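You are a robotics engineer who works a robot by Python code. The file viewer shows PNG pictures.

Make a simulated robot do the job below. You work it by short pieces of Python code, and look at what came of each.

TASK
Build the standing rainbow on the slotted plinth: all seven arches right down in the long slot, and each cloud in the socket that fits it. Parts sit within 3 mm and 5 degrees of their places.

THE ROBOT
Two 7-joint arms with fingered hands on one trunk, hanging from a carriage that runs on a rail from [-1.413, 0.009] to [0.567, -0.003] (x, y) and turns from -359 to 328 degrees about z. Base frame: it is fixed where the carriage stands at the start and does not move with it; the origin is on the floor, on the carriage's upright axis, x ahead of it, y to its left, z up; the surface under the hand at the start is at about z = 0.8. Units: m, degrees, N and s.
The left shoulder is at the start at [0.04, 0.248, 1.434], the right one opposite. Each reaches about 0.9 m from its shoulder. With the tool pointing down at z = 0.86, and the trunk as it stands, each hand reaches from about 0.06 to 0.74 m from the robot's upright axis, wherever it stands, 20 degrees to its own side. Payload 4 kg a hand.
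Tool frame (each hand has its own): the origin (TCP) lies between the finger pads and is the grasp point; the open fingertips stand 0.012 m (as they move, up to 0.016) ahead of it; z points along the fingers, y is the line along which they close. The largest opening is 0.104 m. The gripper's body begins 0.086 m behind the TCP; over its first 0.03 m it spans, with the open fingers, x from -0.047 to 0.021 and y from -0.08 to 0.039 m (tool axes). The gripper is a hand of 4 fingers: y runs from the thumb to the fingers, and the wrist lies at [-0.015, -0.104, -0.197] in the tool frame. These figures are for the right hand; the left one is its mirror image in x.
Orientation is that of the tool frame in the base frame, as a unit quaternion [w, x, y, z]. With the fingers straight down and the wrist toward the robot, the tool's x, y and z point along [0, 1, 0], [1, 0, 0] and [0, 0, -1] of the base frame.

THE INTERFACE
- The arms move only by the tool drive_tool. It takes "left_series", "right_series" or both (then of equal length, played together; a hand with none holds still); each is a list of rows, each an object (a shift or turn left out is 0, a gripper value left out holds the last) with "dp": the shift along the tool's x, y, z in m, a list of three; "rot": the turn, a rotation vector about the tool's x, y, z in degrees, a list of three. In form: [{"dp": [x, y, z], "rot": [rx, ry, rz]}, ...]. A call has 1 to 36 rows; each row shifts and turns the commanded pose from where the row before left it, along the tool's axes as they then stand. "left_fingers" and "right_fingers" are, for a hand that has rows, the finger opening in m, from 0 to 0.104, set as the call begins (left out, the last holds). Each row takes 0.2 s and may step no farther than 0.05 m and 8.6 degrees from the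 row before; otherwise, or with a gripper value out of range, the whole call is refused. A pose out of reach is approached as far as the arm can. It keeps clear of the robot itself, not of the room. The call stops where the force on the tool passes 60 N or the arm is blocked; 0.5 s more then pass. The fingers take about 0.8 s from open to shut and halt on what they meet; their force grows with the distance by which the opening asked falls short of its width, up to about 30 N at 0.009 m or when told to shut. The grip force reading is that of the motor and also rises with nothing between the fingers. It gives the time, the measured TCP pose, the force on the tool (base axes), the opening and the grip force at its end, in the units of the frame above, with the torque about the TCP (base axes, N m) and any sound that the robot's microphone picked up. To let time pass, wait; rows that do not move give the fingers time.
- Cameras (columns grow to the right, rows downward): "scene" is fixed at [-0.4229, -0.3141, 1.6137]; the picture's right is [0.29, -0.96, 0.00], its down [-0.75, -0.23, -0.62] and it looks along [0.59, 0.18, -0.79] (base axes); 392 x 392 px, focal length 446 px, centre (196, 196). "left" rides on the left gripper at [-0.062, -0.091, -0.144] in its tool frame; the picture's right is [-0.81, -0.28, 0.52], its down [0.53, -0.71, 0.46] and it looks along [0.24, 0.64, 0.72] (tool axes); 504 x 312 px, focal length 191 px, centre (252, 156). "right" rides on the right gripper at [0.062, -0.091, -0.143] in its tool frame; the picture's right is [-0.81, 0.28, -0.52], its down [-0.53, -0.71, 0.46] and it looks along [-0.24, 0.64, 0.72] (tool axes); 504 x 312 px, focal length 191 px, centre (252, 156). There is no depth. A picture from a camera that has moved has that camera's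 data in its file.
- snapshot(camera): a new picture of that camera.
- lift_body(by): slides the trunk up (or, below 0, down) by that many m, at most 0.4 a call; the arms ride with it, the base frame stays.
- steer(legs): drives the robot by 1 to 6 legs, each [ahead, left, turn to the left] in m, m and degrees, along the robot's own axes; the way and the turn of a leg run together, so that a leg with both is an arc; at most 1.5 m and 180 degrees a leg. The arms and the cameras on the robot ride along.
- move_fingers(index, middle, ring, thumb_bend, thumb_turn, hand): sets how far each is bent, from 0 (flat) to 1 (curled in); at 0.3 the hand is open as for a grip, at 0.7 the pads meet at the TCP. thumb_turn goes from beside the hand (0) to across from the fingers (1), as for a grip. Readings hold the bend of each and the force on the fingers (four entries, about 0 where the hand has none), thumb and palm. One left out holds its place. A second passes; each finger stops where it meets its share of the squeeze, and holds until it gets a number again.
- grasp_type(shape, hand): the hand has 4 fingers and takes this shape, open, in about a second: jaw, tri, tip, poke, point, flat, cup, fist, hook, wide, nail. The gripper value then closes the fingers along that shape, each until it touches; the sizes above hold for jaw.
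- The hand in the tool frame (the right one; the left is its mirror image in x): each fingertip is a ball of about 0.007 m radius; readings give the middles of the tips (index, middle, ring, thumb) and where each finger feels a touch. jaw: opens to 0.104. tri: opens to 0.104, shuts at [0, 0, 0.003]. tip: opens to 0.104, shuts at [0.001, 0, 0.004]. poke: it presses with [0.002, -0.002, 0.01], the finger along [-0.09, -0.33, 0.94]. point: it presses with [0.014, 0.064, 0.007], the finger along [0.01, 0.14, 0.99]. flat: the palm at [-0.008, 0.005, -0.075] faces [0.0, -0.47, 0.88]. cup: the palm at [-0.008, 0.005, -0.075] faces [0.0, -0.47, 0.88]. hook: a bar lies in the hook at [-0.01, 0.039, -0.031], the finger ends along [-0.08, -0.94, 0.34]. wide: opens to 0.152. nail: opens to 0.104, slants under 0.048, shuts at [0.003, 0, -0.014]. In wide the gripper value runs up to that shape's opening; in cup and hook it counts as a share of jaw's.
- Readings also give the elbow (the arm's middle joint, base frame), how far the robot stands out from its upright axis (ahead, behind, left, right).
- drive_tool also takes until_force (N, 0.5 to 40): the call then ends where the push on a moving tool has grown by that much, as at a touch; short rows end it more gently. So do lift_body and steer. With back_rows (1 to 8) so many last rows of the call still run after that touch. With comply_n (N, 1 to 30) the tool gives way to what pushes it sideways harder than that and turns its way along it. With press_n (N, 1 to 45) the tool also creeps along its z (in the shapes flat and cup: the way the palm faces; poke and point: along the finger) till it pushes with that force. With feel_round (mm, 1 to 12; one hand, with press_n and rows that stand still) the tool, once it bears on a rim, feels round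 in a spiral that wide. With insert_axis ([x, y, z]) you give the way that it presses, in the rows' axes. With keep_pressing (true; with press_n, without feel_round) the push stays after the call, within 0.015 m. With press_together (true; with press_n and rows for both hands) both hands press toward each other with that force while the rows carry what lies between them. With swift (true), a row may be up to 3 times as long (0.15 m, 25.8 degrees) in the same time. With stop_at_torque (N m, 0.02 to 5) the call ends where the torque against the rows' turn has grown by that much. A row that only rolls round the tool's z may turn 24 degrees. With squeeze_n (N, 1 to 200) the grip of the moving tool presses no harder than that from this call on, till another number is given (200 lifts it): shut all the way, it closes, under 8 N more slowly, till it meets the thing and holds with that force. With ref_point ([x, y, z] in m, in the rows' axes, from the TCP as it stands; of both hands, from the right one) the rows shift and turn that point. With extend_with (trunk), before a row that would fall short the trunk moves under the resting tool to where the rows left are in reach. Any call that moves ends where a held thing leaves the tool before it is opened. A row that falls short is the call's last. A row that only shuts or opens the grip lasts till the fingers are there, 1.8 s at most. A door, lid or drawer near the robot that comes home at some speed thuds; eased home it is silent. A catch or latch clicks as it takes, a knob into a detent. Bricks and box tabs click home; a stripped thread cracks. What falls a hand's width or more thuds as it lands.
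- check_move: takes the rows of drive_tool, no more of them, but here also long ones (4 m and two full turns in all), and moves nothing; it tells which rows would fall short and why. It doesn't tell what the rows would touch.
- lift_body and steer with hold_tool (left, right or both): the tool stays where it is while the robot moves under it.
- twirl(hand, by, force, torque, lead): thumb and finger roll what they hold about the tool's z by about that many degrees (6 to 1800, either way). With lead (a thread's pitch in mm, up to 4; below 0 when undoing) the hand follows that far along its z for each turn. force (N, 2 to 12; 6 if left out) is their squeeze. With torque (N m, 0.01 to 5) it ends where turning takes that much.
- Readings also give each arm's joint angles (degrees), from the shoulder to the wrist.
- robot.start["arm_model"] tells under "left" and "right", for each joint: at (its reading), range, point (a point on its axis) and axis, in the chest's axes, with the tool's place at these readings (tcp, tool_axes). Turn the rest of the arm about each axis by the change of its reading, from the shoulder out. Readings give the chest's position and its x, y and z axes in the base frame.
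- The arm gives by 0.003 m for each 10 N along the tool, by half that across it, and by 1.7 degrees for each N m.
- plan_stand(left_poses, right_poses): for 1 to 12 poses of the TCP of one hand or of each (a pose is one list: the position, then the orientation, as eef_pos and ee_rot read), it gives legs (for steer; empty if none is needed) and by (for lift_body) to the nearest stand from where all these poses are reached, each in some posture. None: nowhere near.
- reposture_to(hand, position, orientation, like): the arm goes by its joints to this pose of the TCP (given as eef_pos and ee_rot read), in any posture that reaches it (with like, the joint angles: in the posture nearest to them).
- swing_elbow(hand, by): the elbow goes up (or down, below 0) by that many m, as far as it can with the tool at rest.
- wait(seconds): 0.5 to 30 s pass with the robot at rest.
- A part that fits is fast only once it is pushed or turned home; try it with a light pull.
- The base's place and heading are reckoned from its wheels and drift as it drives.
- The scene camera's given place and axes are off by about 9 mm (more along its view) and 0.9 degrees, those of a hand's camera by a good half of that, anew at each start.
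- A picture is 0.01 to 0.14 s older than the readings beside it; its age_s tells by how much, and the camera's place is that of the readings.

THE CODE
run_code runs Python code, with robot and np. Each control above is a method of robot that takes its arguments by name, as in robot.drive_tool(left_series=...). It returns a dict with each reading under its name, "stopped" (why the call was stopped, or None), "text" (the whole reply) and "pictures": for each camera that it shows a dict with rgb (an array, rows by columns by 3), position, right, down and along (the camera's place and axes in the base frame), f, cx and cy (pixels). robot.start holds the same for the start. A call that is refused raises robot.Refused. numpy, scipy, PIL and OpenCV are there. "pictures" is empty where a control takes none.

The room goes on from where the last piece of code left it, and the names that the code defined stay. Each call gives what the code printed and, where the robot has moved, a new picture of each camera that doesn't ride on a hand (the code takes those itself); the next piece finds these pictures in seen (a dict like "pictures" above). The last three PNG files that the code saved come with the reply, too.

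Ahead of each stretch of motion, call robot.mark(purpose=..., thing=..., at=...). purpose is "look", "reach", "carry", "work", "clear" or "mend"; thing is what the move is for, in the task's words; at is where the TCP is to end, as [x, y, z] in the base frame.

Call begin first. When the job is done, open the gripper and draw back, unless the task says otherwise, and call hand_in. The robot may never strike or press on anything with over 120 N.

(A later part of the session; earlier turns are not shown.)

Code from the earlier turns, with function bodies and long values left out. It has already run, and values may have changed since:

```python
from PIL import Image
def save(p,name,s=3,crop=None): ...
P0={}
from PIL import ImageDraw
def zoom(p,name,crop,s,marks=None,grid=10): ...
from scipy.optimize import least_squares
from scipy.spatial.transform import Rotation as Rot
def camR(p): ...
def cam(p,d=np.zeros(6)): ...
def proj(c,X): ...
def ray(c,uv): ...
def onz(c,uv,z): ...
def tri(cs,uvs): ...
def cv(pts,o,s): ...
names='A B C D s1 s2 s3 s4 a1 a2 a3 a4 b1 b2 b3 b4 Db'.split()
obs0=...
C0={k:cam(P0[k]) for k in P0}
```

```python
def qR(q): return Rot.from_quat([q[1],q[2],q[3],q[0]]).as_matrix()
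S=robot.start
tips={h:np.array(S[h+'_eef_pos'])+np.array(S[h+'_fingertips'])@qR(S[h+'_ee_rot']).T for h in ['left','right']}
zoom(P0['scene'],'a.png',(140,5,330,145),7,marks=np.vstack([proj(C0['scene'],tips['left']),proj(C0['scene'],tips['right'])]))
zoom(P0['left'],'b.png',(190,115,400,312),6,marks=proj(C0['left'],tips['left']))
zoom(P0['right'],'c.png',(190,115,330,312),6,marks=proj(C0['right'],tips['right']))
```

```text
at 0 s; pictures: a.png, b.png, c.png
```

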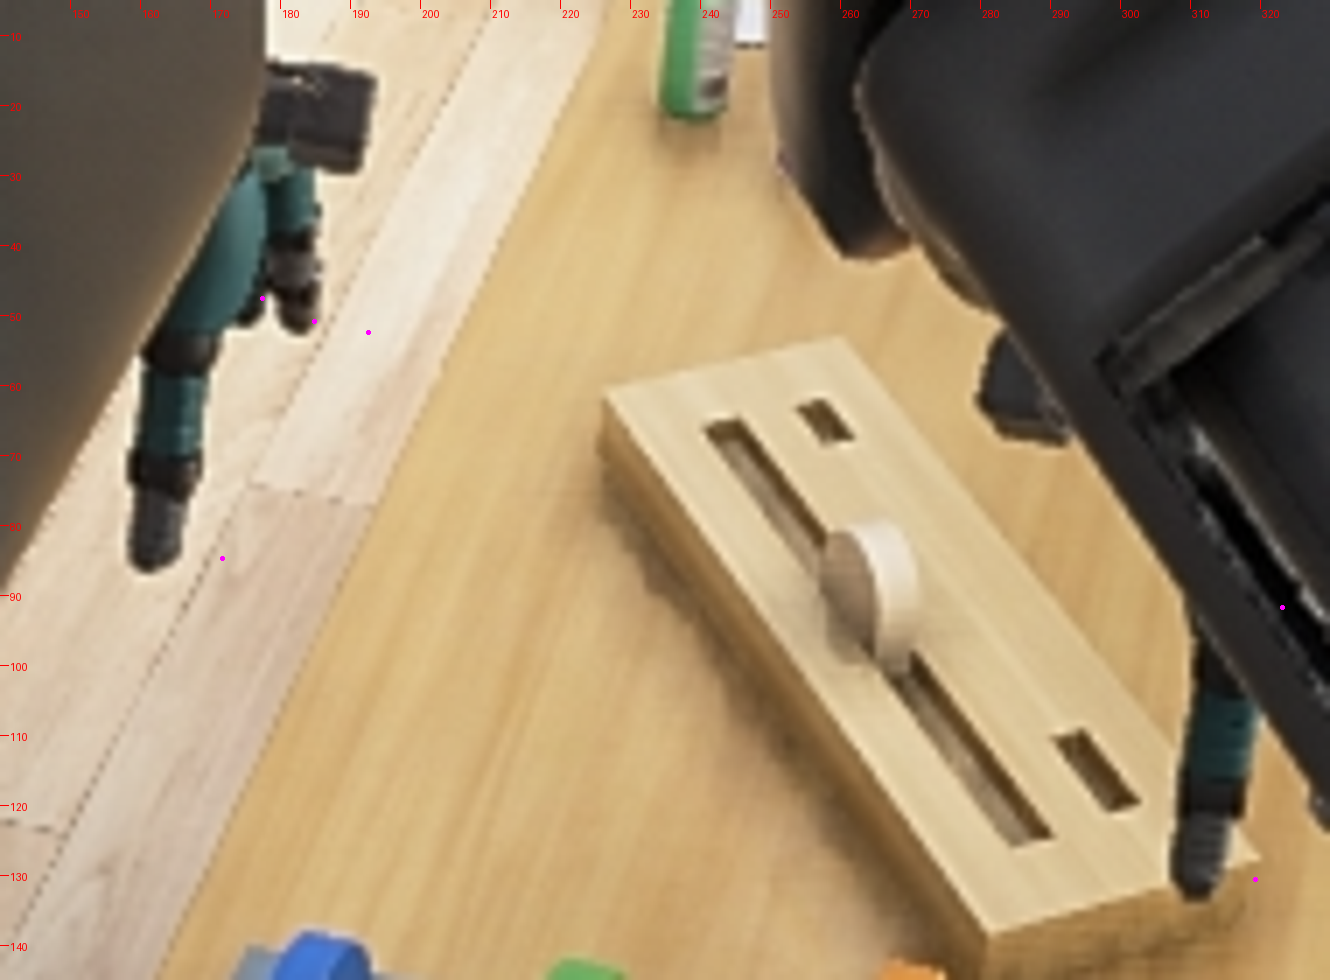

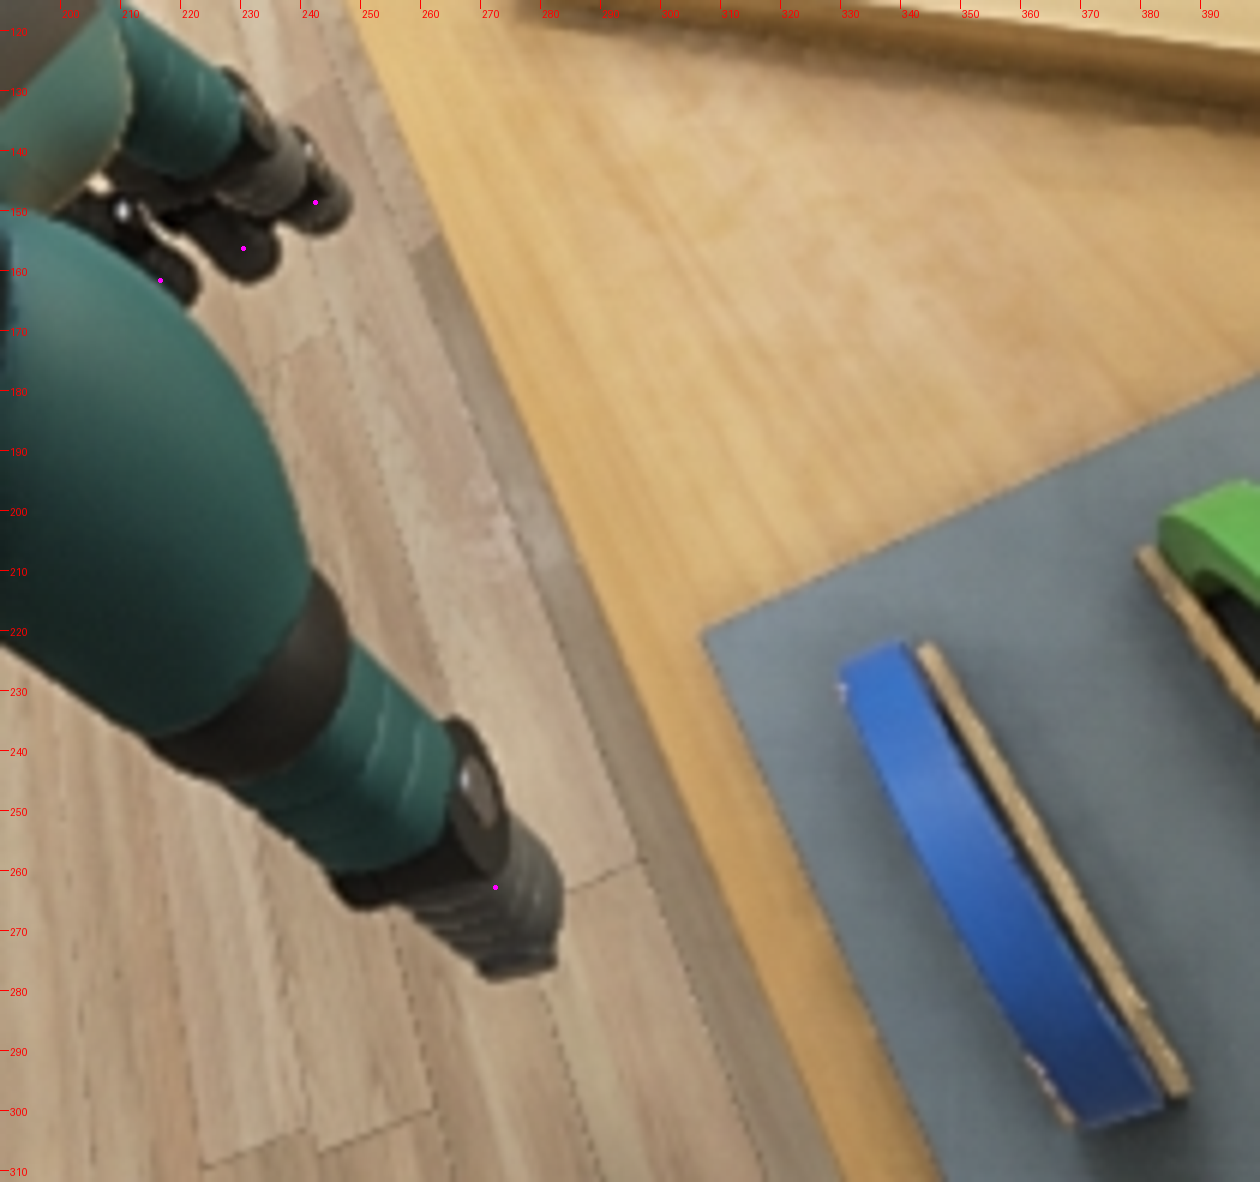

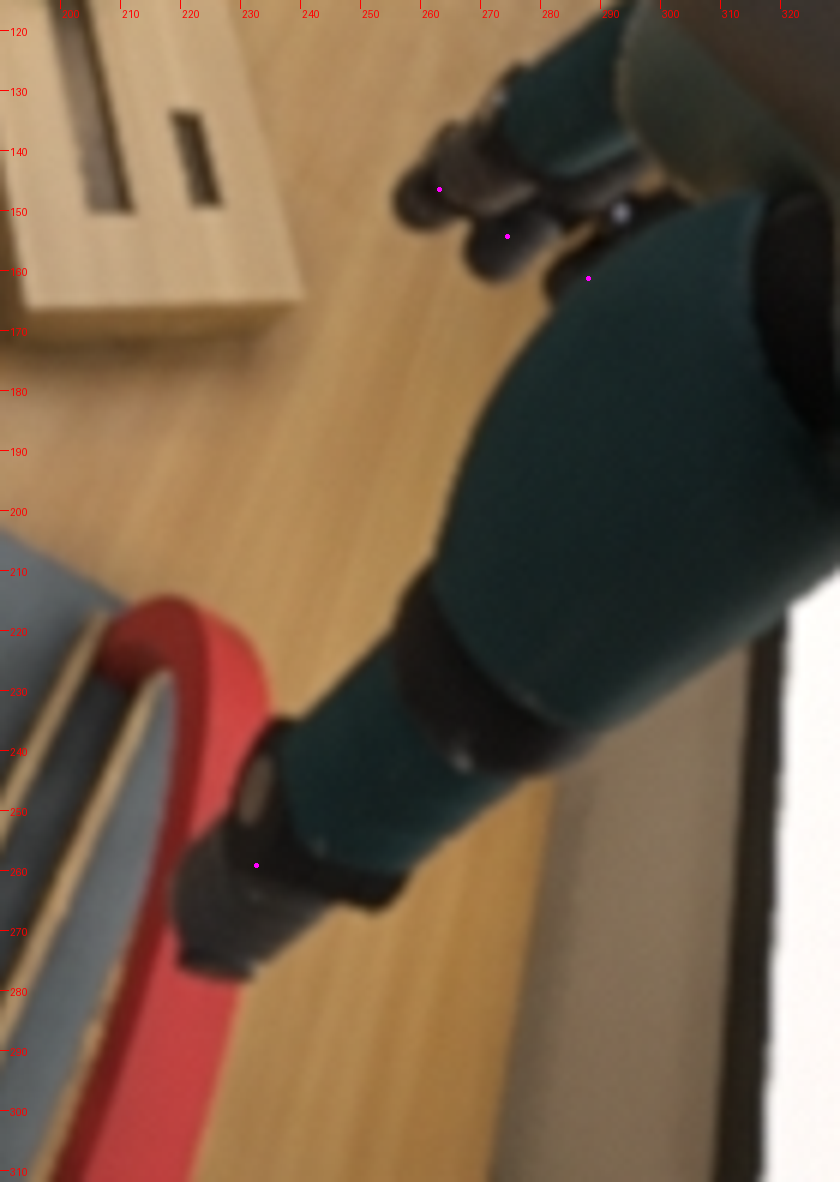

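```python
def toolpose(r,h): return np.array(r[h+'_eef_pos']),qR(r[h+'_ee_rot'])
MN={}
for h in ['left','right']:
    t,R=toolpose(S,h); c=C0[h]
    MN[h]=(R.T@(c[0]-t),R.T@c[1])
    print(h,MN[h][0],'\n',MN[h][1].T)
def Rz(a): return Rot.from_euler('z',a).as_matrix()
# plinth: u along slot (toward far end), v away from the robot side
def plinth_pts(q):
    x,y,a,z,L,v0,v1,sl,sw,au,av,al,aw,bu,bv,bl,bw,H=q
    pts=[(L/2,v0,0),(L/2,v1,0),(-L/2,v1,0),(-L/2,v0,0),(sl/2,-sw/2,0),(sl/2,sw/2,0),(-sl/2,sw/2,0),(-sl/2,-sw/2,0)]
    for (u,v,l,w) in [(au,av,al,aw),(bu,bv,bl,bw)]:
        pts+=[(u+l/2,v-w/2,0),(u+l/2,v+w/2,0),(u-l/2,v+w/2,0),(u-l/2,v-w/2,0)]
    pts.append((-L/2,v0,-H))
    pts=np.array(pts)*[1,-1,1]
    return pts@Rz(a).T+[x,y,z]
q0=np.array([0.53,-0.23,0.65,0.83,0.34,-0.035,0.07,0.26,0.018,0.1,0.035,0.025,0.012,-0.1,0.035,0.04,0.012,0.03])
tipobs={'scene':[('left',3,(162.0,82.6)),('left',0,(182.5,49.2)),('right',3,(310.7,129.5))],
'left':[('left',0,(243,148.8)),('left',1,(231,156.5)),('left',3,(273,265))],
'right':[('right',0,(261,148.3)),('right',1,(272.8,156.3)),('right',3,(229.5,264.5))]}
extra={'scene':[(175.3,140)],'left':[(190+700/6,115+633/6)],'right':[(100/3,343/3)]}
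def res(x):
    ds={'scene':x[0:6],'left':x[6:12],'right':x[12:18]};q=x[18:36];m=x[36:39]
    out=[]
    X=plinth_pts(q)
    for k in ds:
        c=cam(P0[k],ds[k])
        e=(proj(c,X)-obs0[k])/0.4
        if k=='right': e[-1]*=0.2
        out.append(e.ravel())
        for h,i,uv in tipobs[k]: out.append((proj(c,tips[h][i])[0]-uv)/(1.0 if i<3 or k=='scene' else 2))
        out.append((proj(c,m)[0]-extra[k][0])/0.5)
        sp,sr=(0.007,0.012) if k=='scene' else (0.004,0.007)
        out.append(ds[k][:3]/sp);out.append(ds[k][3:]/sr)
    out.append([(m[2]-(q[3]-q[17])-0.003)/0.002])
    return np.concatenate(out)
sol=least_squares(res,np.r_[np.zeros(18),q0,0.35,-0.04,0.8])
x=sol.x;print(sol.cost,len(sol.fun));print(x[:18].reshape(3,6));print(x[18:36],np.degrees(x[20]));print(x[36:])
cov=np.linalg.inv(sol.jac.T@sol.jac);print(np.sqrt(np.diag(cov))[18:])
DS={'scene':x[0:6],'left':x[6:12],'right':x[12:18]};PQ=x[18:36]
C1={k:cam(P0[k],DS[k]) for k in DS}
for h in ['left','right']:
    t,R=toolpose(S,h); c=C1[h]; print(h,R.T@(c[0]-t),'\n',(R.T@c[1]).T)
for n,uv in dict(m1=(175.3,140),m2=(326.8,174.8),m3=(83.5,331)).items(): print(n,onz(C1['scene'],uv,x[38]))
```

```text
left [-0.0634 -0.0899 -0.1443] 
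 [[-0.8109 -0.2755  0.5163]
 [ 0.5324 -0.7136  0.4553]
 [ 0.243   0.6441  0.7253]]
right [ 0.0638 -0.0917 -0.142 ] 
 [[-0.81    0.2751 -0.5178]
 [-0.5333 -0.7129  0.4554]
 [-0.2439  0.645   0.7242]]
16.27104927237976 145
[[ 0.0029 -0.0024  0.0093 -0.0046  0.0159  0.0089]
 [-0.0012 -0.002   0.0018 -0.0077  0.0012 -0.0103]
 [ 0.0023 -0.0016  0.0026  0.0009  0.0009 -0.0016]]
[ 0.5569 -0.2368  0.6448  0.8333  0.3387 -0.0369  0.0725  0.2663  0.0179  0.1178  0.04    0.0282  0.0132 -0.1075  0.0398  0.0441  0.0141  0.0292] 36.94349673191302
[ 0.3466 -0.0527  0.8075]
[0.0032 0.0011 0.0039 0.003  0.0025 0.0006 0.0007 0.0021 0.0006 0.001  0.0006 0.0009 0.0007 0.0009 0.0005 0.0006 0.0006 0.0011 0.002  0.0016 0.0032]
left [-0.0631 -0.087  -0.1445] 
 [[-0.8166 -0.2689  0.5107]
 [ 0.5222 -0.7213  0.455 ]
 [ 0.246   0.6382  0.7295]]
right [ 0.0622 -0.0883 -0.142 ] 
 [[-0.809   0.2757 -0.5192]
 [-0.5347 -0.7119  0.4552]
 [-0.2442  0.6459  0.7233]]
m1 [ 0.3467 -0.0522  0.8075]
m2 [ 0.3354 -0.4318  0.8075]
m3 [-0.1716 -0.0373  0.8075]
at 0 s; pictures: none, as the robot has not moved
```

```python
zm=0.8075
cs=C1['scene']
def sc(p,o,s,z): return onz(cs,cv(p,o,s),z)
o=(130,130)
print('blue near',sc((295,390),o,7,zm),sc((342,397),o,7,zm),'rail',sc((355,380),o,7,zm+.006),sc((453,150),o,7,zm+.006))
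print('green near',sc((503,598),o,7,zm),sc((555,607),o,7,zm),'rail',sc((568,595),o,7,zm+.006),sc((705,205),o,7,zm+.006))
print('orange near',sc((778,798),o,7,zm),sc((838,810),o,7,zm),'rail',sc((847,795),o,7,zm+.006),sc((1000,235),o,7,zm+.006))
print('red rail',sc((1086,938),o,7,zm+.006),sc((1222,285),o,7,zm+.006))
print('purple',[sc(p,(100,180),8,zm) for p in [(775,680),(815,660),(988,577),(1032,553),(953,535)]])
o=(75,240)
print('teal',sc((833,590),o,6,zm),sc((890,601),o,6,zm),'rail',sc((900,590),o,6,zm+.006),sc((1010,190),o,6,zm+.006))
print('yellow',sc((1130,826),o,6,zm),sc((1196,840),o,6,zm),'rail',sc((1118,805),o,6,zm+.006),sc((1243,202),o,6,zm+.006))
print('empty rails',[sc(p,o,6,zm+.006) for p in [(498,497),(579,274),(577,520),(653,294)]])
print('big cloud rail',[sc(p,o,6,zm+.006) for p in [(308,410),(377,248)]])
print('small cloud tab',[sc(p,(100,180),8,zm) for p in [(438,224),(528,239)]])
print('empty rails small',[sc(p,(100,180),8,zm+.006) for p in [(359,487),(438,305),(437,510),(513,324)]])
zoom(P0['left'],'a.png',(310,130,504,312),6)
zoom(P0['right'],'b.png',(0,105,250,312),5)
```

```text
blue near [ 0.2024 -0.0896  0.8075] [ 0.2039 -0.1054  0.8075] rail [ 0.2073 -0.109   0.8135] [ 0.3166 -0.1116  0.8135]
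green near [ 0.1399 -0.178   0.8075] [ 0.141  -0.1946  0.8075] rail [ 0.1424 -0.1983  0.8135] [ 0.3155 -0.2023  0.8135]
orange near [ 0.0915 -0.2768  0.8075] [ 0.0923 -0.2949  0.8075] rail [ 0.0944 -0.2966  0.8135] [ 0.3299 -0.3027  0.8135]
red rail [ 0.0658 -0.3727  0.8135] [ 0.3282 -0.3789  0.8135]
purple [array([ 0.0178, -0.2007,  0.8075]), array([ 0.0262, -0.209 ,  0.8075]), array([ 0.0621, -0.2457,  0.8075]), array([ 0.0723, -0.255 ,  0.8075]), array([ 0.0719, -0.2339,  0.8075])]
teal [-0.1194 -0.2712  0.8075] [-0.118  -0.2887  0.8075] rail [-0.1161 -0.291   0.8135] [ 0.0255 -0.2949  0.8135]
yellow [-0.163  -0.3707  0.8075] [-0.1617 -0.3896  0.8075] rail [-0.1601 -0.3659  0.8135] [ 0.0424 -0.3703  0.8135]
empty rails [array([-0.1216, -0.1651,  0.8135]), array([-0.043 , -0.1663,  0.8135]), array([-0.1219, -0.1907,  0.8135]), array([-0.0432, -0.1915,  0.8135])]
big cloud rail [array([-0.111 , -0.0986,  0.8135]), array([-0.0522, -0.0999,  0.8135])]
small cloud tab [array([ 0.1306, -0.0718,  0.8075]), array([ 0.1325, -0.0974,  0.8075])]
empty rails small [array([ 0.0398, -0.0815,  0.8135]), array([ 0.1006, -0.0825,  0.8135]), array([ 0.0387, -0.1034,  0.8135]), array([ 0.1002, -0.104 ,  0.8135])]
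at 0 s; pictures: a.png, b.png
```

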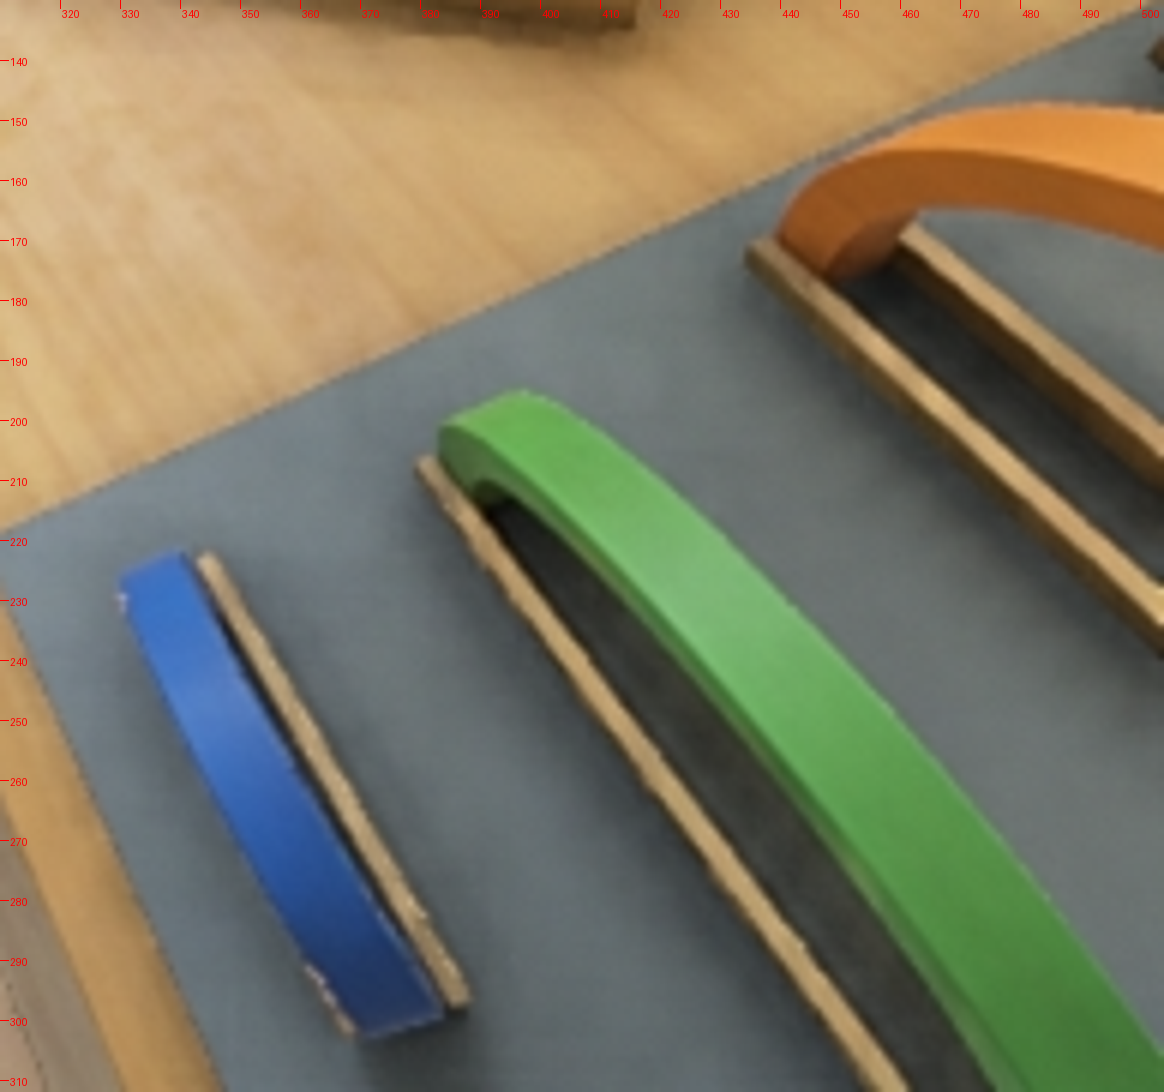

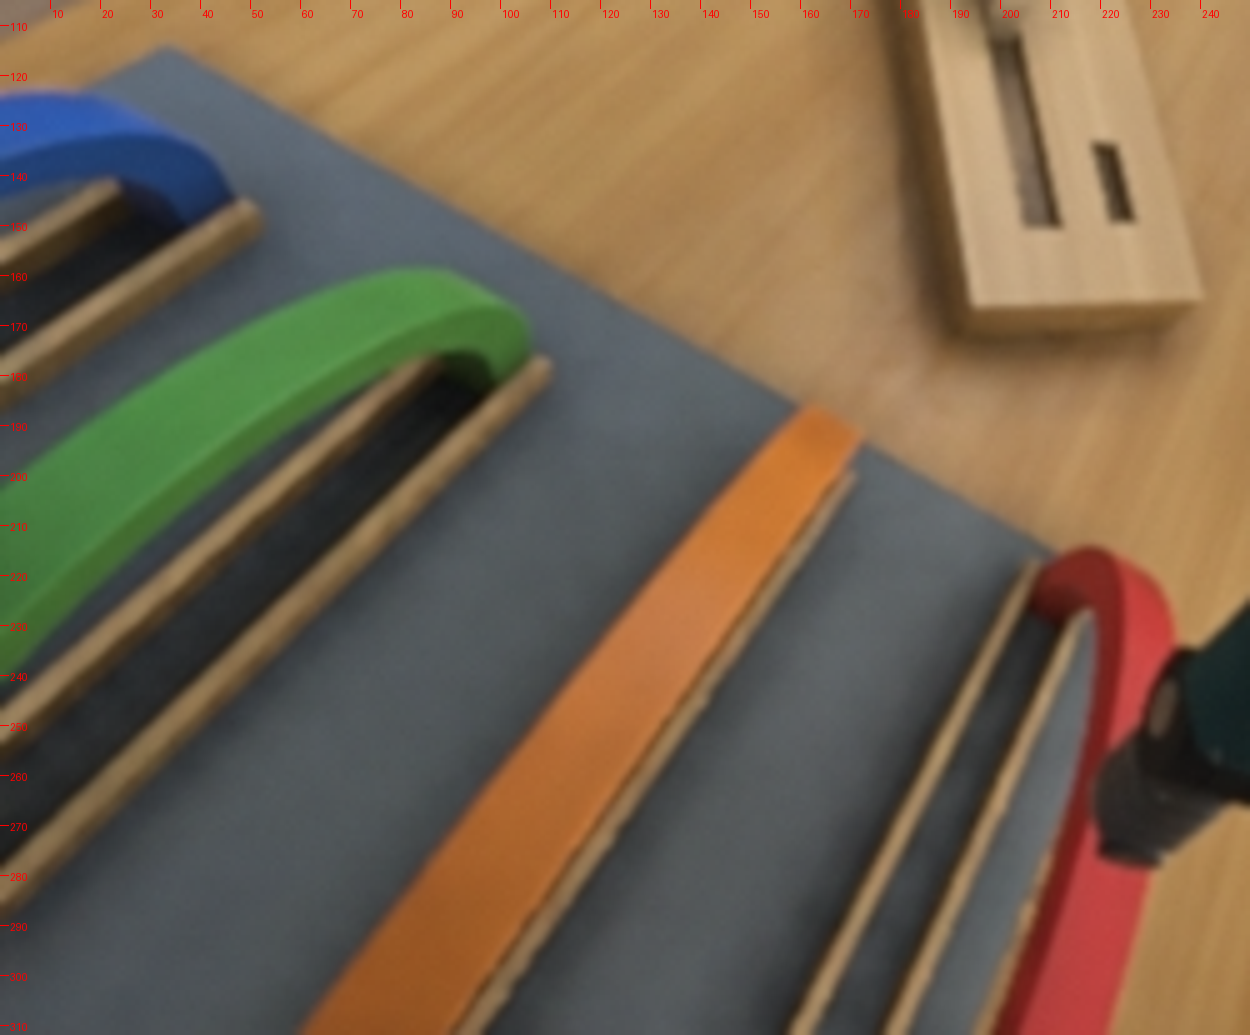

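```python
import cv2, time
from scipy.ndimage import map_coordinates, gaussian_filter
AR=['purple','blue','teal','green','yellow','orange','red']
par={};sig={}
def addp(n,v,s): par[n]=float(v); sig[n]=(float(v),s)
addp('zm',0.8075,0.01);addp('T',0.017,0.002);addp('w',0.0142,0.002);addp('R0',0.0395,0.003);addp('pitch',0.0154,0.001);addp('h0',0.0,0.005)
init={'purple':(0.047,-0.226,-0.78),'blue':(0.259,-0.099,-0.025),'teal':(-0.048,-0.282,-0.025),'green':(0.227,-0.188,-0.025),'yellow':(-0.06,-0.382,-0.025),'orange':(0.21,-0.289,-0.025),'red':(0.196,-0.389,-0.025)}
for a,(x_,y_,t_) in init.items():
    addp(a+'.x',x_,0.02);addp(a+'.y',y_,0.02);addp(a+'.a',t_,0.2)
addp('mat.x',0.082,.02);addp('mat.y',-0.2345,.02);addp('mat.a',-0.028,.05);addp('mat.L',0.518,.02);addp('mat.W',0.38,.02)
for n,v in zip('x y a z L v0 v1 sl sw au av al aw bu bv bl bw H'.split(),PQ): addp('pl.'+n,v,0.02 if n!='a' else .05)
addp('pl.hr',0.0245,0.003);addp('pl.hz',0.0,0.008);addp('pl.ht',0.017,0.002)
for k in ['scene','left','right']:
    for i in range(6):
        par[f'c.{k}{i}']=DS[k][i]; sig[f'c.{k}{i}']=(0,((0.007,0.012) if k=='scene' else (0.004,0.007))[i//3])
def line(a,b,n,m=0.08):
    t=np.linspace(m,1-m,n)[:,None];a=np.array(a,float);b=np.array(b,float)
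    return a+(b-a)*t, np.tile((b-a)/np.linalg.norm(b-a),(n,1))
def Rout(p,a): return p['R0']+p['pitch']*AR.index(a)
def arch_local(p,a):
    Ro=Rout(p,a);Ri=Ro-p['w'];P=[];Tn=[]
    n=int(20+AR.index(a)*5)
    th=np.linspace(0.18,np.pi-0.18,n)
    for R in (Ro,Ri):
        for s in (-1,1):
            P.append(np.stack([R*np.cos(th),np.full(n,s*p['T']/2),p['h0']+R*np.sin(th)],1));Tn.append(np.stack([-np.sin(th),0*th,np.cos(th)],1))
    for s in (-1,1):
        q,t=line((s*Ro,-p['T']/2,0),(s*Ro,p['T']/2,0),3,.3);P.append(q);Tn.append(t)
    return np.vstack(P),np.vstack(Tn)
def arch_sdf(p,a,X):
    Ro=Rout(p,a);r=np.hypot(X[...,0],np.maximum(X[...,2]-p['h0'],0))
    return np.maximum.reduce([r-Ro,Ro-p['w']-r,np.abs(X[...,1])-p['T']/2,-X[...,2]])
def rect(u,v,l,w,z,nl,nw):
    c=[(u+l/2,v-w/2,z),(u+l/2,v+w/2,z),(u-l/2,v+w/2,z),(u-l/2,v-w/2,z)]
    o=[line(c[i],c[(i+1)%4],(nw,nl)[i%2],0.3 if (w,l)[i%2]<0.03 else 0.05) for i in range(4)]
    return np.vstack([a for a,b in o]),np.vstack([b for a,b in o])
def plinth_local(p):
    g=lambda n:p['pl.'+n]
    o=[rect(0,-(g('v0')+g('v1'))/2,g('L'),g('v1')-g('v0'),0,24,10),rect(0,0,g('sl'),g('sw'),0,30,3),
       rect(g('au'),-g('av'),g('al'),g('aw'),0,4,3),rect(g('bu'),-g('bv'),g('bl'),g('bw'),0,6,3)]
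    th=np.linspace(0.5,np.pi-0.5,12)
    for s in (-1,1):
        o.append((np.stack([g('hr')*np.cos(th),np.full(12,s*g('ht')/2),g('hz')+g('hr')*np.sin(th)],1),np.stack([-np.sin(th),0*th,np.cos(th)],1)))
    return np.vstack([a for a,b in o]),np.vstack([b for a,b in o])
def plinth_sdf(p,X):
    r=np.hypot(X[...,0],X[...,2]-p['pl.hz'])
    return np.maximum.reduce([r-p['pl.hr'],np.abs(X[...,1])-p['pl.ht']/2])
def local(p,o):
    if o in AR: return arch_local(p,o)
    if o=='pl': return plinth_local(p)
    if o=='mat': return rect(0,0,p['mat.L'],p['mat.W'],0,30,24)
def sdf(p,o,X):
    if o in AR: return arch_sdf(p,o,X)
    if o=='pl': return plinth_sdf(p,X)
    return np.ones(X.shape[:-1])
def opose(p,o,im):
    st=im['state'].get(o,'home')
    if st=='home':
        z=p['pl.z'] if o=='pl' else p['zm']
        return np.array([p[o+'.x'],p[o+'.y'],z]),Rz(p[o+'.a'])
    return st(p,im)
def imcam(p,im):
    k=im['cam'];d=np.array([p[f'c.{k}{i}'] for i in range(6)])
    if k=='scene': return cam(im['pic'],d)
    t,R=im['tool'];m,M=MN[k]
    pos=t+R@(m+M@d[:3]);Rc=R@M@Rot.from_rotvec(d[3:]).as_matrix()
    if im.get('stand'):
        s=im['stand'];c0=np.array(im['base']);Q=Rz(p[s+'.a'])
        pos=c0+Q@(pos-c0)+[p[s+'.x'],p[s+'.y'],p[s+'.z']];Rc=Q@Rc
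    return (pos,Rc,im['pic']['f'],im['pic']['cx'],im['pic']['cy'])
def handmask(rgb):
    g=rgb.astype(float);mx=g.max(2);mn=g.min(2)
    return mx<0
def mkim(pic,k,r=None,objs=None,state=None,mask=None,**kw):
    rgb=np.asarray(pic['rgb']).astype(float)
    im=dict(pic=pic,cam=k,state=dict(state or {}),objs=list(objs or AR+['pl','mat']),sm=np.stack([gaussian_filter(rgb[...,i],0.6) for i in range(3)],2),mask=mask,**kw)
    if k!='scene': im['tool']=toolpose(r,k)
    return im
def polymask(shape,polys):
    m=np.zeros(shape[:2],np.uint8)
    for q in polys: cv2.fillPoly(m,[np.array(q,np.int32)],1)
    return m>0
def visible(p,im,c,X):
    d=c[0]-X;L=np.linalg.norm(d,axis=1,keepdims=True);d=d/L
    ts=np.r_[np.arange(0.0008,0.03,0.001),np.arange(0.03,0.3,0.003)]
    Q=X[:,None,:]+d[:,None,:]*np.minimum(ts[None,:],L)[...,None];ok=np.ones(len(X),bool)
    for o in im['objs']:
        if o=='mat': continue
        t,R=opose(p,o,im); ok&=sdf(p,o,(Q-t)@R).min(1)>-0.00005
    return ok
def match(p,im,rad=3,minc=7):
    c=imcam(p,im);H,W=im['sm'].shape[:2];M={}
    allp=[]
    for o in im['objs']:
        t,R=opose(p,o,im);Pl,Tl=local(p,o);X=Pl@R.T+t;Tn=Tl@R.T
        uv=proj(c,X);tt=proj(c,X+Tn*1e-4)-uv;tl=np.linalg.norm(tt,axis=1,keepdims=True);tt/=tl+1e-12;n=np.stack([-tt[:,1],tt[:,0]],1)
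        ok=((X-c[0])@c[1][:,2]>0.03)&(uv[:,0]>4)&(uv[:,0]<W-4)&(uv[:,1]>4)&(uv[:,1]<H-4)
        if o in AR and im['state'].get(o,'home')=='home' and o!='purple': ok&=Pl[:,2]>0.012
        i=np.where(ok)[0]
        if im['mask'] is not None: i=i[~im['mask'][uv[i,1].astype(int),uv[i,0].astype(int)]]
        if len(i)==0: continue
        i=i[visible(p,im,c,X[i])]
        if len(i)==0: continue
        s=np.arange(-rad-0.5,rad+0.51,0.25)
        prof=0
        for off in (-0.7,0,0.7):
            Q=uv[i,None,:]+n[i,None,:]*s[None,:,None]+tt[i,None,:]*off
            prof=prof+np.stack([map_coordinates(im['sm'][...,k],[Q[...,1]-.5,Q[...,0]-.5],order=3,prefilter=False,mode='nearest') for k in range(3)],2)/3
        g=np.linalg.norm(prof[:,2:]-prof[:,:-2],axis=2)/0.5;s2=s[1:-1]
        keep=[];tg=[]
        for j in range(len(i)):
            gg=g[j];pk=[k for k in range(1,len(gg)-1) if gg[k]>=gg[k-1] and gg[k]>gg[k+1] and gg[k]>minc]
            if not pk: continue
            k=max(pk,key=lambda k:np.sqrt(gg[k])*np.exp(-0.5*(s2[k]/(0.6*rad))**2))
            dd=0.5*(gg[k-1]-gg[k+1])/(gg[k-1]-2*gg[k]+gg[k+1])
            keep.append(i[j]);tg.append(uv[i[j]]+n[i[j]]*(s2[k]+0.25*dd))
        if keep: M[o]=(np.array(keep),np.array(tg),n[keep])
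    im['M']=M
def imres(p,im,cache=None):
    c=imcam(p,im);out=[]
    for o,(i,tg,n) in im['M'].items():
        t,R=opose(p,o,im)
        if cache is None: Pl=local(p,o)[0]
        else:
            if o not in cache: cache[o]=local(p,o)[0]
            Pl=cache[o]
        out.append(((proj(c,Pl[i]@R.T+t)-tg)*n).sum(1))
    return np.concatenate(out) if out else np.zeros(0)
def fit(ims,free,rads=(4,2.5,1.5),extra=None,s=0.5,verbose=True):
    for rad in rads:
        for im in ims: match(par,im,rad)
        def f(x):
            p=dict(par);p.update(zip(free,x));cache={}
            e=np.concatenate([imres(p,im,cache)*im.get('wt',1) for im in ims])/s
            k=max(0.7,rad*0.45)/s; e=np.sign(e)*k*np.sqrt(np.log1p((e/k)**2))
            out=[e,np.array([(p[n]-sig[n][0])/sig[n][1] for n in free])]
            if extra: out.append(extra(p))
            return np.concatenate(out)
        so=least_squares(f,[par[n] for n in free],x_scale=[sig[n][1] for n in free],max_nfev=8)
        par.update(zip(free,so.x))
    sd=np.sqrt(np.diag(np.linalg.inv(so.jac.T@so.jac)))
    if verbose: print('fit',[(len(imres(par,im)),round(float(np.sqrt(np.mean(imres(par,im)**2))),2)) for im in ims])
    return dict(zip(free,sd))
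def show(im,name,crop=None,s=3,meas=False):
    c=imcam(par,im);H,W=im['sm'].shape[:2];crop=crop or (0,0,W,H);pts=[]
    for o in im['objs']:
        t,R=opose(par,o,im);X=local(par,o)[0]@R.T+t
        X=X[((X-c[0])@c[1][:,2]>0.03)]
        if len(X): pts.append(proj(c,X[visible(par,im,c,X)]))
    zoom(im['pic'],name,crop,s,marks=np.vstack(pts),grid=20)
def pp(names,sd=None): print('  '.join(f"{n}={par[n]:.4f}"+(f"({sd[n]*1000:.1f})" if sd and n in sd else '') for n in names))
HMR=polymask((312,504),[[(504,110),(400,108),(320,95),(290,108),(250,140),(250,165),(270,175),(250,215),(225,230),(212,262),(215,285),(260,275),(335,215),(400,290),(425,312),(504,312)]])
HML=HMR[:,::-1]
I0=[mkim(P0['scene'],'scene',mask=polymask((392,392),[[(0,0),(200,0),(190,60),(130,115),(0,125)],[(248,0),(392,0),(392,235),(318,135),(304,137),(306,95),(275,68)]])),mkim(P0['left'],'left',S,mask=HML),mkim(P0['right'],'right',S,mask=HMR)]
def tipres(p):
    out=[]
    for im in I0:
        c=imcam(p,im)
        for h,i,uv in tipobs[im['cam']]: out.append((proj(c,tips[h][i])[0]-uv)/(0.7 if i<3 or im['cam']=='scene' else 2))
    return np.concatenate(out)
t0=time.time()
sd=fit(I0,[n for n in par if n.split('.')[0] in AR+['mat']],rads=(5,3))
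sd=fit(I0,list(par),rads=(3,2,1.5),extra=tipres)
print(time.time()-t0);pp(par,sd)
show(I0[0],'a.png',(70,40,340,392),4);show(I0[1],'b.png');show(I0[2],'c.png')
```

```text
fit [(917, 0.98), (325, 0.95), (376, 1.04)]
fit [(893, 0.5), (311, 0.4), (348, 0.56)]
10.42680025100708
zm=0.8077(2.2)  T=0.0189(0.1)  w=0.0098(0.3)  R0=0.0365(0.5)  pitch=0.0155(0.3)  h0=0.0143(1.1)  purple.x=0.0439(1.1)  purple.y=-0.2278(1.1)  purple.a=-0.7438(24.2)  blue.x=0.2590(1.3)  blue.y=-0.0982(0.7)  blue.a=-0.0346(4.5)  teal.x=-0.0516(1.6)  teal.y=-0.2781(1.1)  teal.a=0.0061(4.2)  green.x=0.2199(1.3)  green.y=-0.1865(0.5)  green.a=-0.0115(3.6)  yellow.x=-0.0715(1.6)  yellow.y=-0.3785(1.3)  yellow.a=-0.0564(3.3)  orange.x=0.2083(1.6)  orange.y=-0.2857(0.6)  orange.a=-0.0229(2.8)  red.x=0.1975(1.8)  red.y=-0.3865(0.9)  red.a=-0.0305(3.0)  mat.x=0.0836(0.9)  mat.y=-0.2328(0.8)  mat.a=-0.0298(2.6)  mat.L=0.5144(2.1)  mat.W=0.3778(1.6)  pl.x=0.5522(2.3)  pl.y=-0.2354(0.7)  pl.a=0.6431(2.9)  pl.z=0.8355(2.2)  pl.L=0.3367(1.8)  pl.v0=-0.0368(0.3)  pl.v1=0.0722(0.4)  pl.sl=0.2635(1.5)  pl.sw=0.0182(0.3)  pl.au=0.1167(0.8)  pl.av=0.0398(0.4)  pl.al=0.0272(1.0)  pl.aw=0.0130(0.7)  pl.bu=-0.1068(0.6)  pl.bv=0.0396(0.3)  pl.bl=0.0431(0.6)  pl.bw=0.0136(0.5)  pl.H=0.0292(20.0)  pl.hr=0.0231(1.1)  pl.hz=0.0150(1.3)  pl.ht=0.0175(0.4)  c.scene0=0.0018(2.3)  c.scene1=-0.0001(2.0)  c.scene2=0.0180(2.6)  c.scene3=-0.0016(2.0)  c.scene4=0.0163(2.2)  c.scene5=0.0107(2.2)  c.left0=-0.0013(0.8)  c.left1=-0.0025(0.8)  c.left2=0.0019(1.3)  c.left3=-0.0106(2.8)  c.left4=0.0025(2.6)  c.left5=-0.0060(2.0)  c.right0=0.0058(0.7)  c.right1=-0.0042(0.6)  c.right2=0.0001(1.2)  c.right3=-0.0073(2.3)  c.right4=-0.0119(2.4)  c.right5=0.0042(2.1)
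at 0 s; pictures: a.png, b.png, c.png
```

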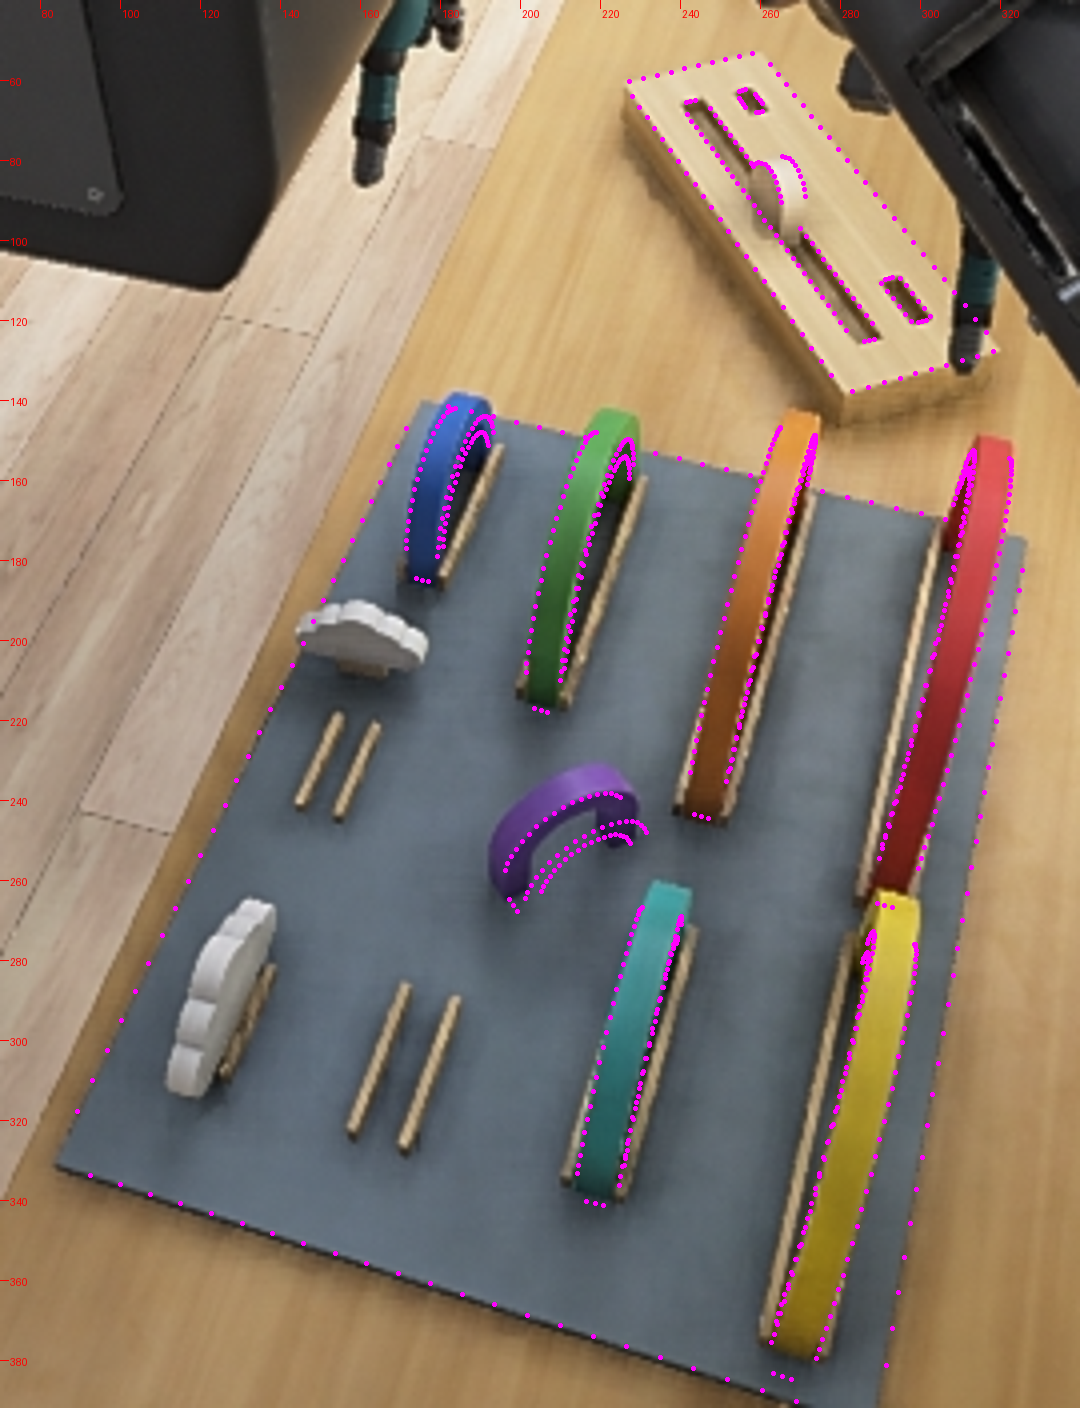

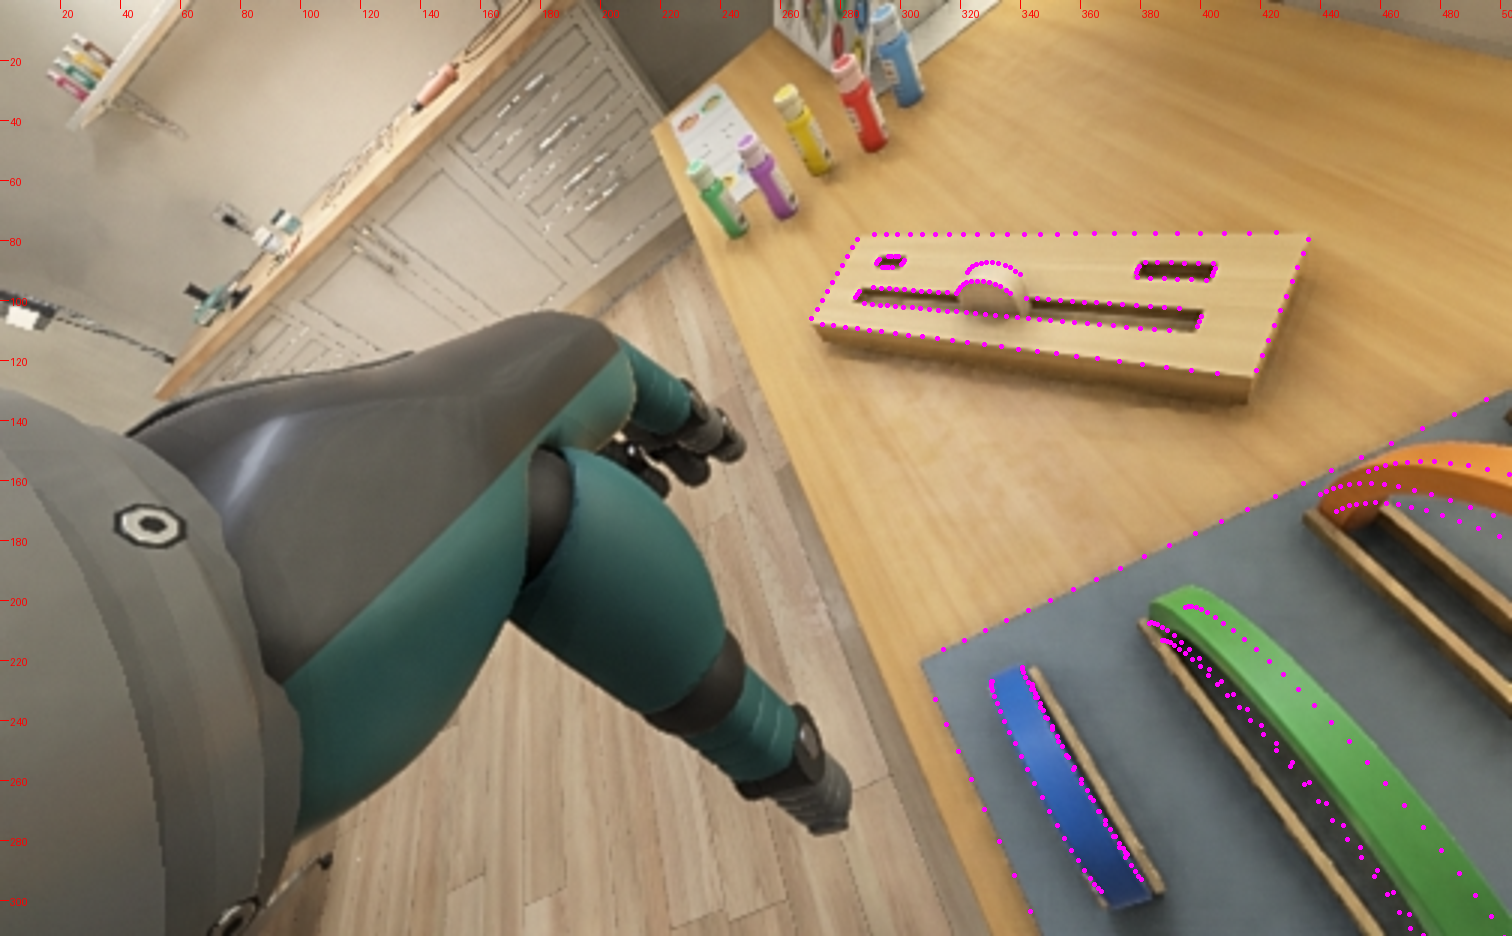

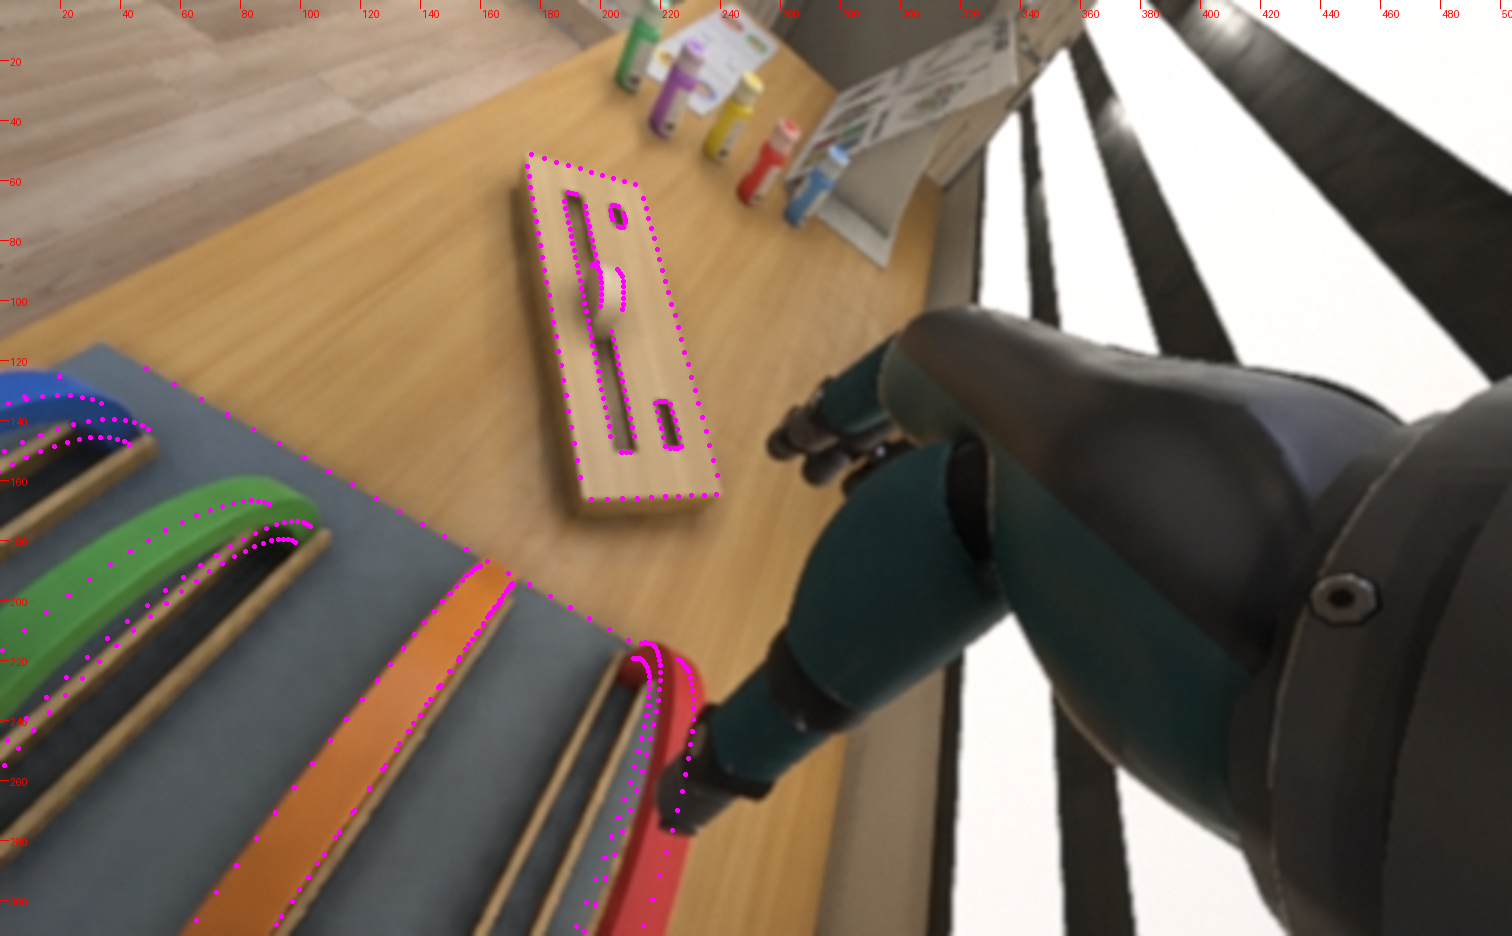

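```python
def arch_local(p,a):
    Ro=Rout(p,a);Ri=Ro-p['w'];P=[];Tn=[]
    n=int(20+AR.index(a)*5)
    th=np.linspace(0.03,np.pi-0.03,n)
    for R in (Ro,Ri):
        for s in (-1,1):
            P.append(np.stack([R*np.cos(th),np.full(n,s*p['T']/2),p['h0']+R*np.sin(th)],1));Tn.append(np.stack([-np.sin(th),0*th,np.cos(th)],1))
            for e in (-1,1):
                q,t=line((e*R,s*p['T']/2,0.004),(e*R,s*p['T']/2,p['h0']),4,.1);P.append(q);Tn.append(t)
    return np.vstack(P),np.vstack(Tn)
for n in par:
    if n.startswith('c.'): par[n]=DS[n[2:-1]][int(n[-1])]
    else: par[n]=sig[n][0]
addp('h0',0.028,0.005);addp('pl.hz',0.015,.005);addp('R0',0.039,.003)
par['purple.x']=0.048;par['purple.y']=-0.224
show(I0[0],'a.png',(70,40,340,392),4)
sd=fit(I0,[n for n in par if n.split('.')[0] in AR+['mat','h0']],rads=(3,2))
sd=fit(I0,list(par),rads=(2,1.5,1.2),extra=tipres)
pp(par,sd)
show(I0[0],'a.png',(70,40,340,392),4);show(I0[1],'b.png');show(I0[2],'c.png')
```

```text
fit [(1054, 0.5), (408, 0.4), (433, 0.37)]
fit [(1030, 0.36), (407, 0.3), (431, 0.29)]
zm=0.8069(2.2)  T=0.0177(0.1)  w=0.0138(0.1)  R0=0.0380(0.2)  pitch=0.0156(0.2)  h0=0.0294(0.8)  purple.x=0.0501(0.9)  purple.y=-0.2221(0.8)  purple.a=-0.7920(10.1)  blue.x=0.2575(1.1)  blue.y=-0.1002(0.6)  blue.a=-0.0282(3.3)  teal.x=-0.0463(1.2)  teal.y=-0.2817(1.0)  teal.a=-0.0264(3.4)  green.x=0.2251(1.0)  green.y=-0.1892(0.5)  green.a=-0.0272(2.8)  yellow.x=-0.0600(1.2)  yellow.y=-0.3811(1.2)  yellow.a=-0.0316(2.9)  orange.x=0.2079(1.1)  orange.y=-0.2888(0.6)  orange.a=-0.0258(2.6)  red.x=0.1956(1.3)  red.y=-0.3883(0.9)  red.a=-0.0308(2.7)  mat.x=0.0844(0.8)  mat.y=-0.2352(0.7)  mat.a=-0.0270(2.5)  mat.L=0.5185(2.1)  mat.W=0.3806(1.6)  pl.x=0.5575(2.2)  pl.y=-0.2365(0.7)  pl.a=0.6444(2.7)  pl.z=0.8343(2.1)  pl.L=0.3399(1.6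)  pl.v0=-0.0371(0.3)  pl.v1=0.0733(0.4)  pl.sl=0.2662(1.4)  pl.sw=0.0184(0.3)  pl.au=0.1181(0.8)  pl.av=0.0404(0.4)  pl.al=0.0276(1.0)  pl.aw=0.0132(0.7)  pl.bu=-0.1077(0.6)  pl.bv=0.0401(0.3)  pl.bl=0.0435(0.6)  pl.bw=0.0137(0.5)  pl.H=0.0292(20.0)  pl.hr=0.0235(1.1)  pl.hz=0.0144(1.3)  pl.ht=0.0176(0.4)  c.scene0=0.0026(2.1)  c.scene1=-0.0010(1.9)  c.scene2=0.0112(2.5)  c.scene3=-0.0024(1.9)  c.scene4=0.0171(1.8)  c.scene5=0.0072(2.0)  c.left0=-0.0009(0.6)  c.left1=-0.0011(0.6)  c.left2=0.0022(1.2)  c.left3=-0.0042(2.4)  c.left4=0.0001(1.9)  c.left5=-0.0118(1.9)  c.right0=0.0019(0.6)  c.right1=-0.0005(0.5)  c.right2=0.0033(1.2)  c.right3=0.0058(2.1)  c.right4=0.0031(1.9)  c.right5=-0.0025(1.9)
at 0 s; pictures: a.png, b.png, c.png
```

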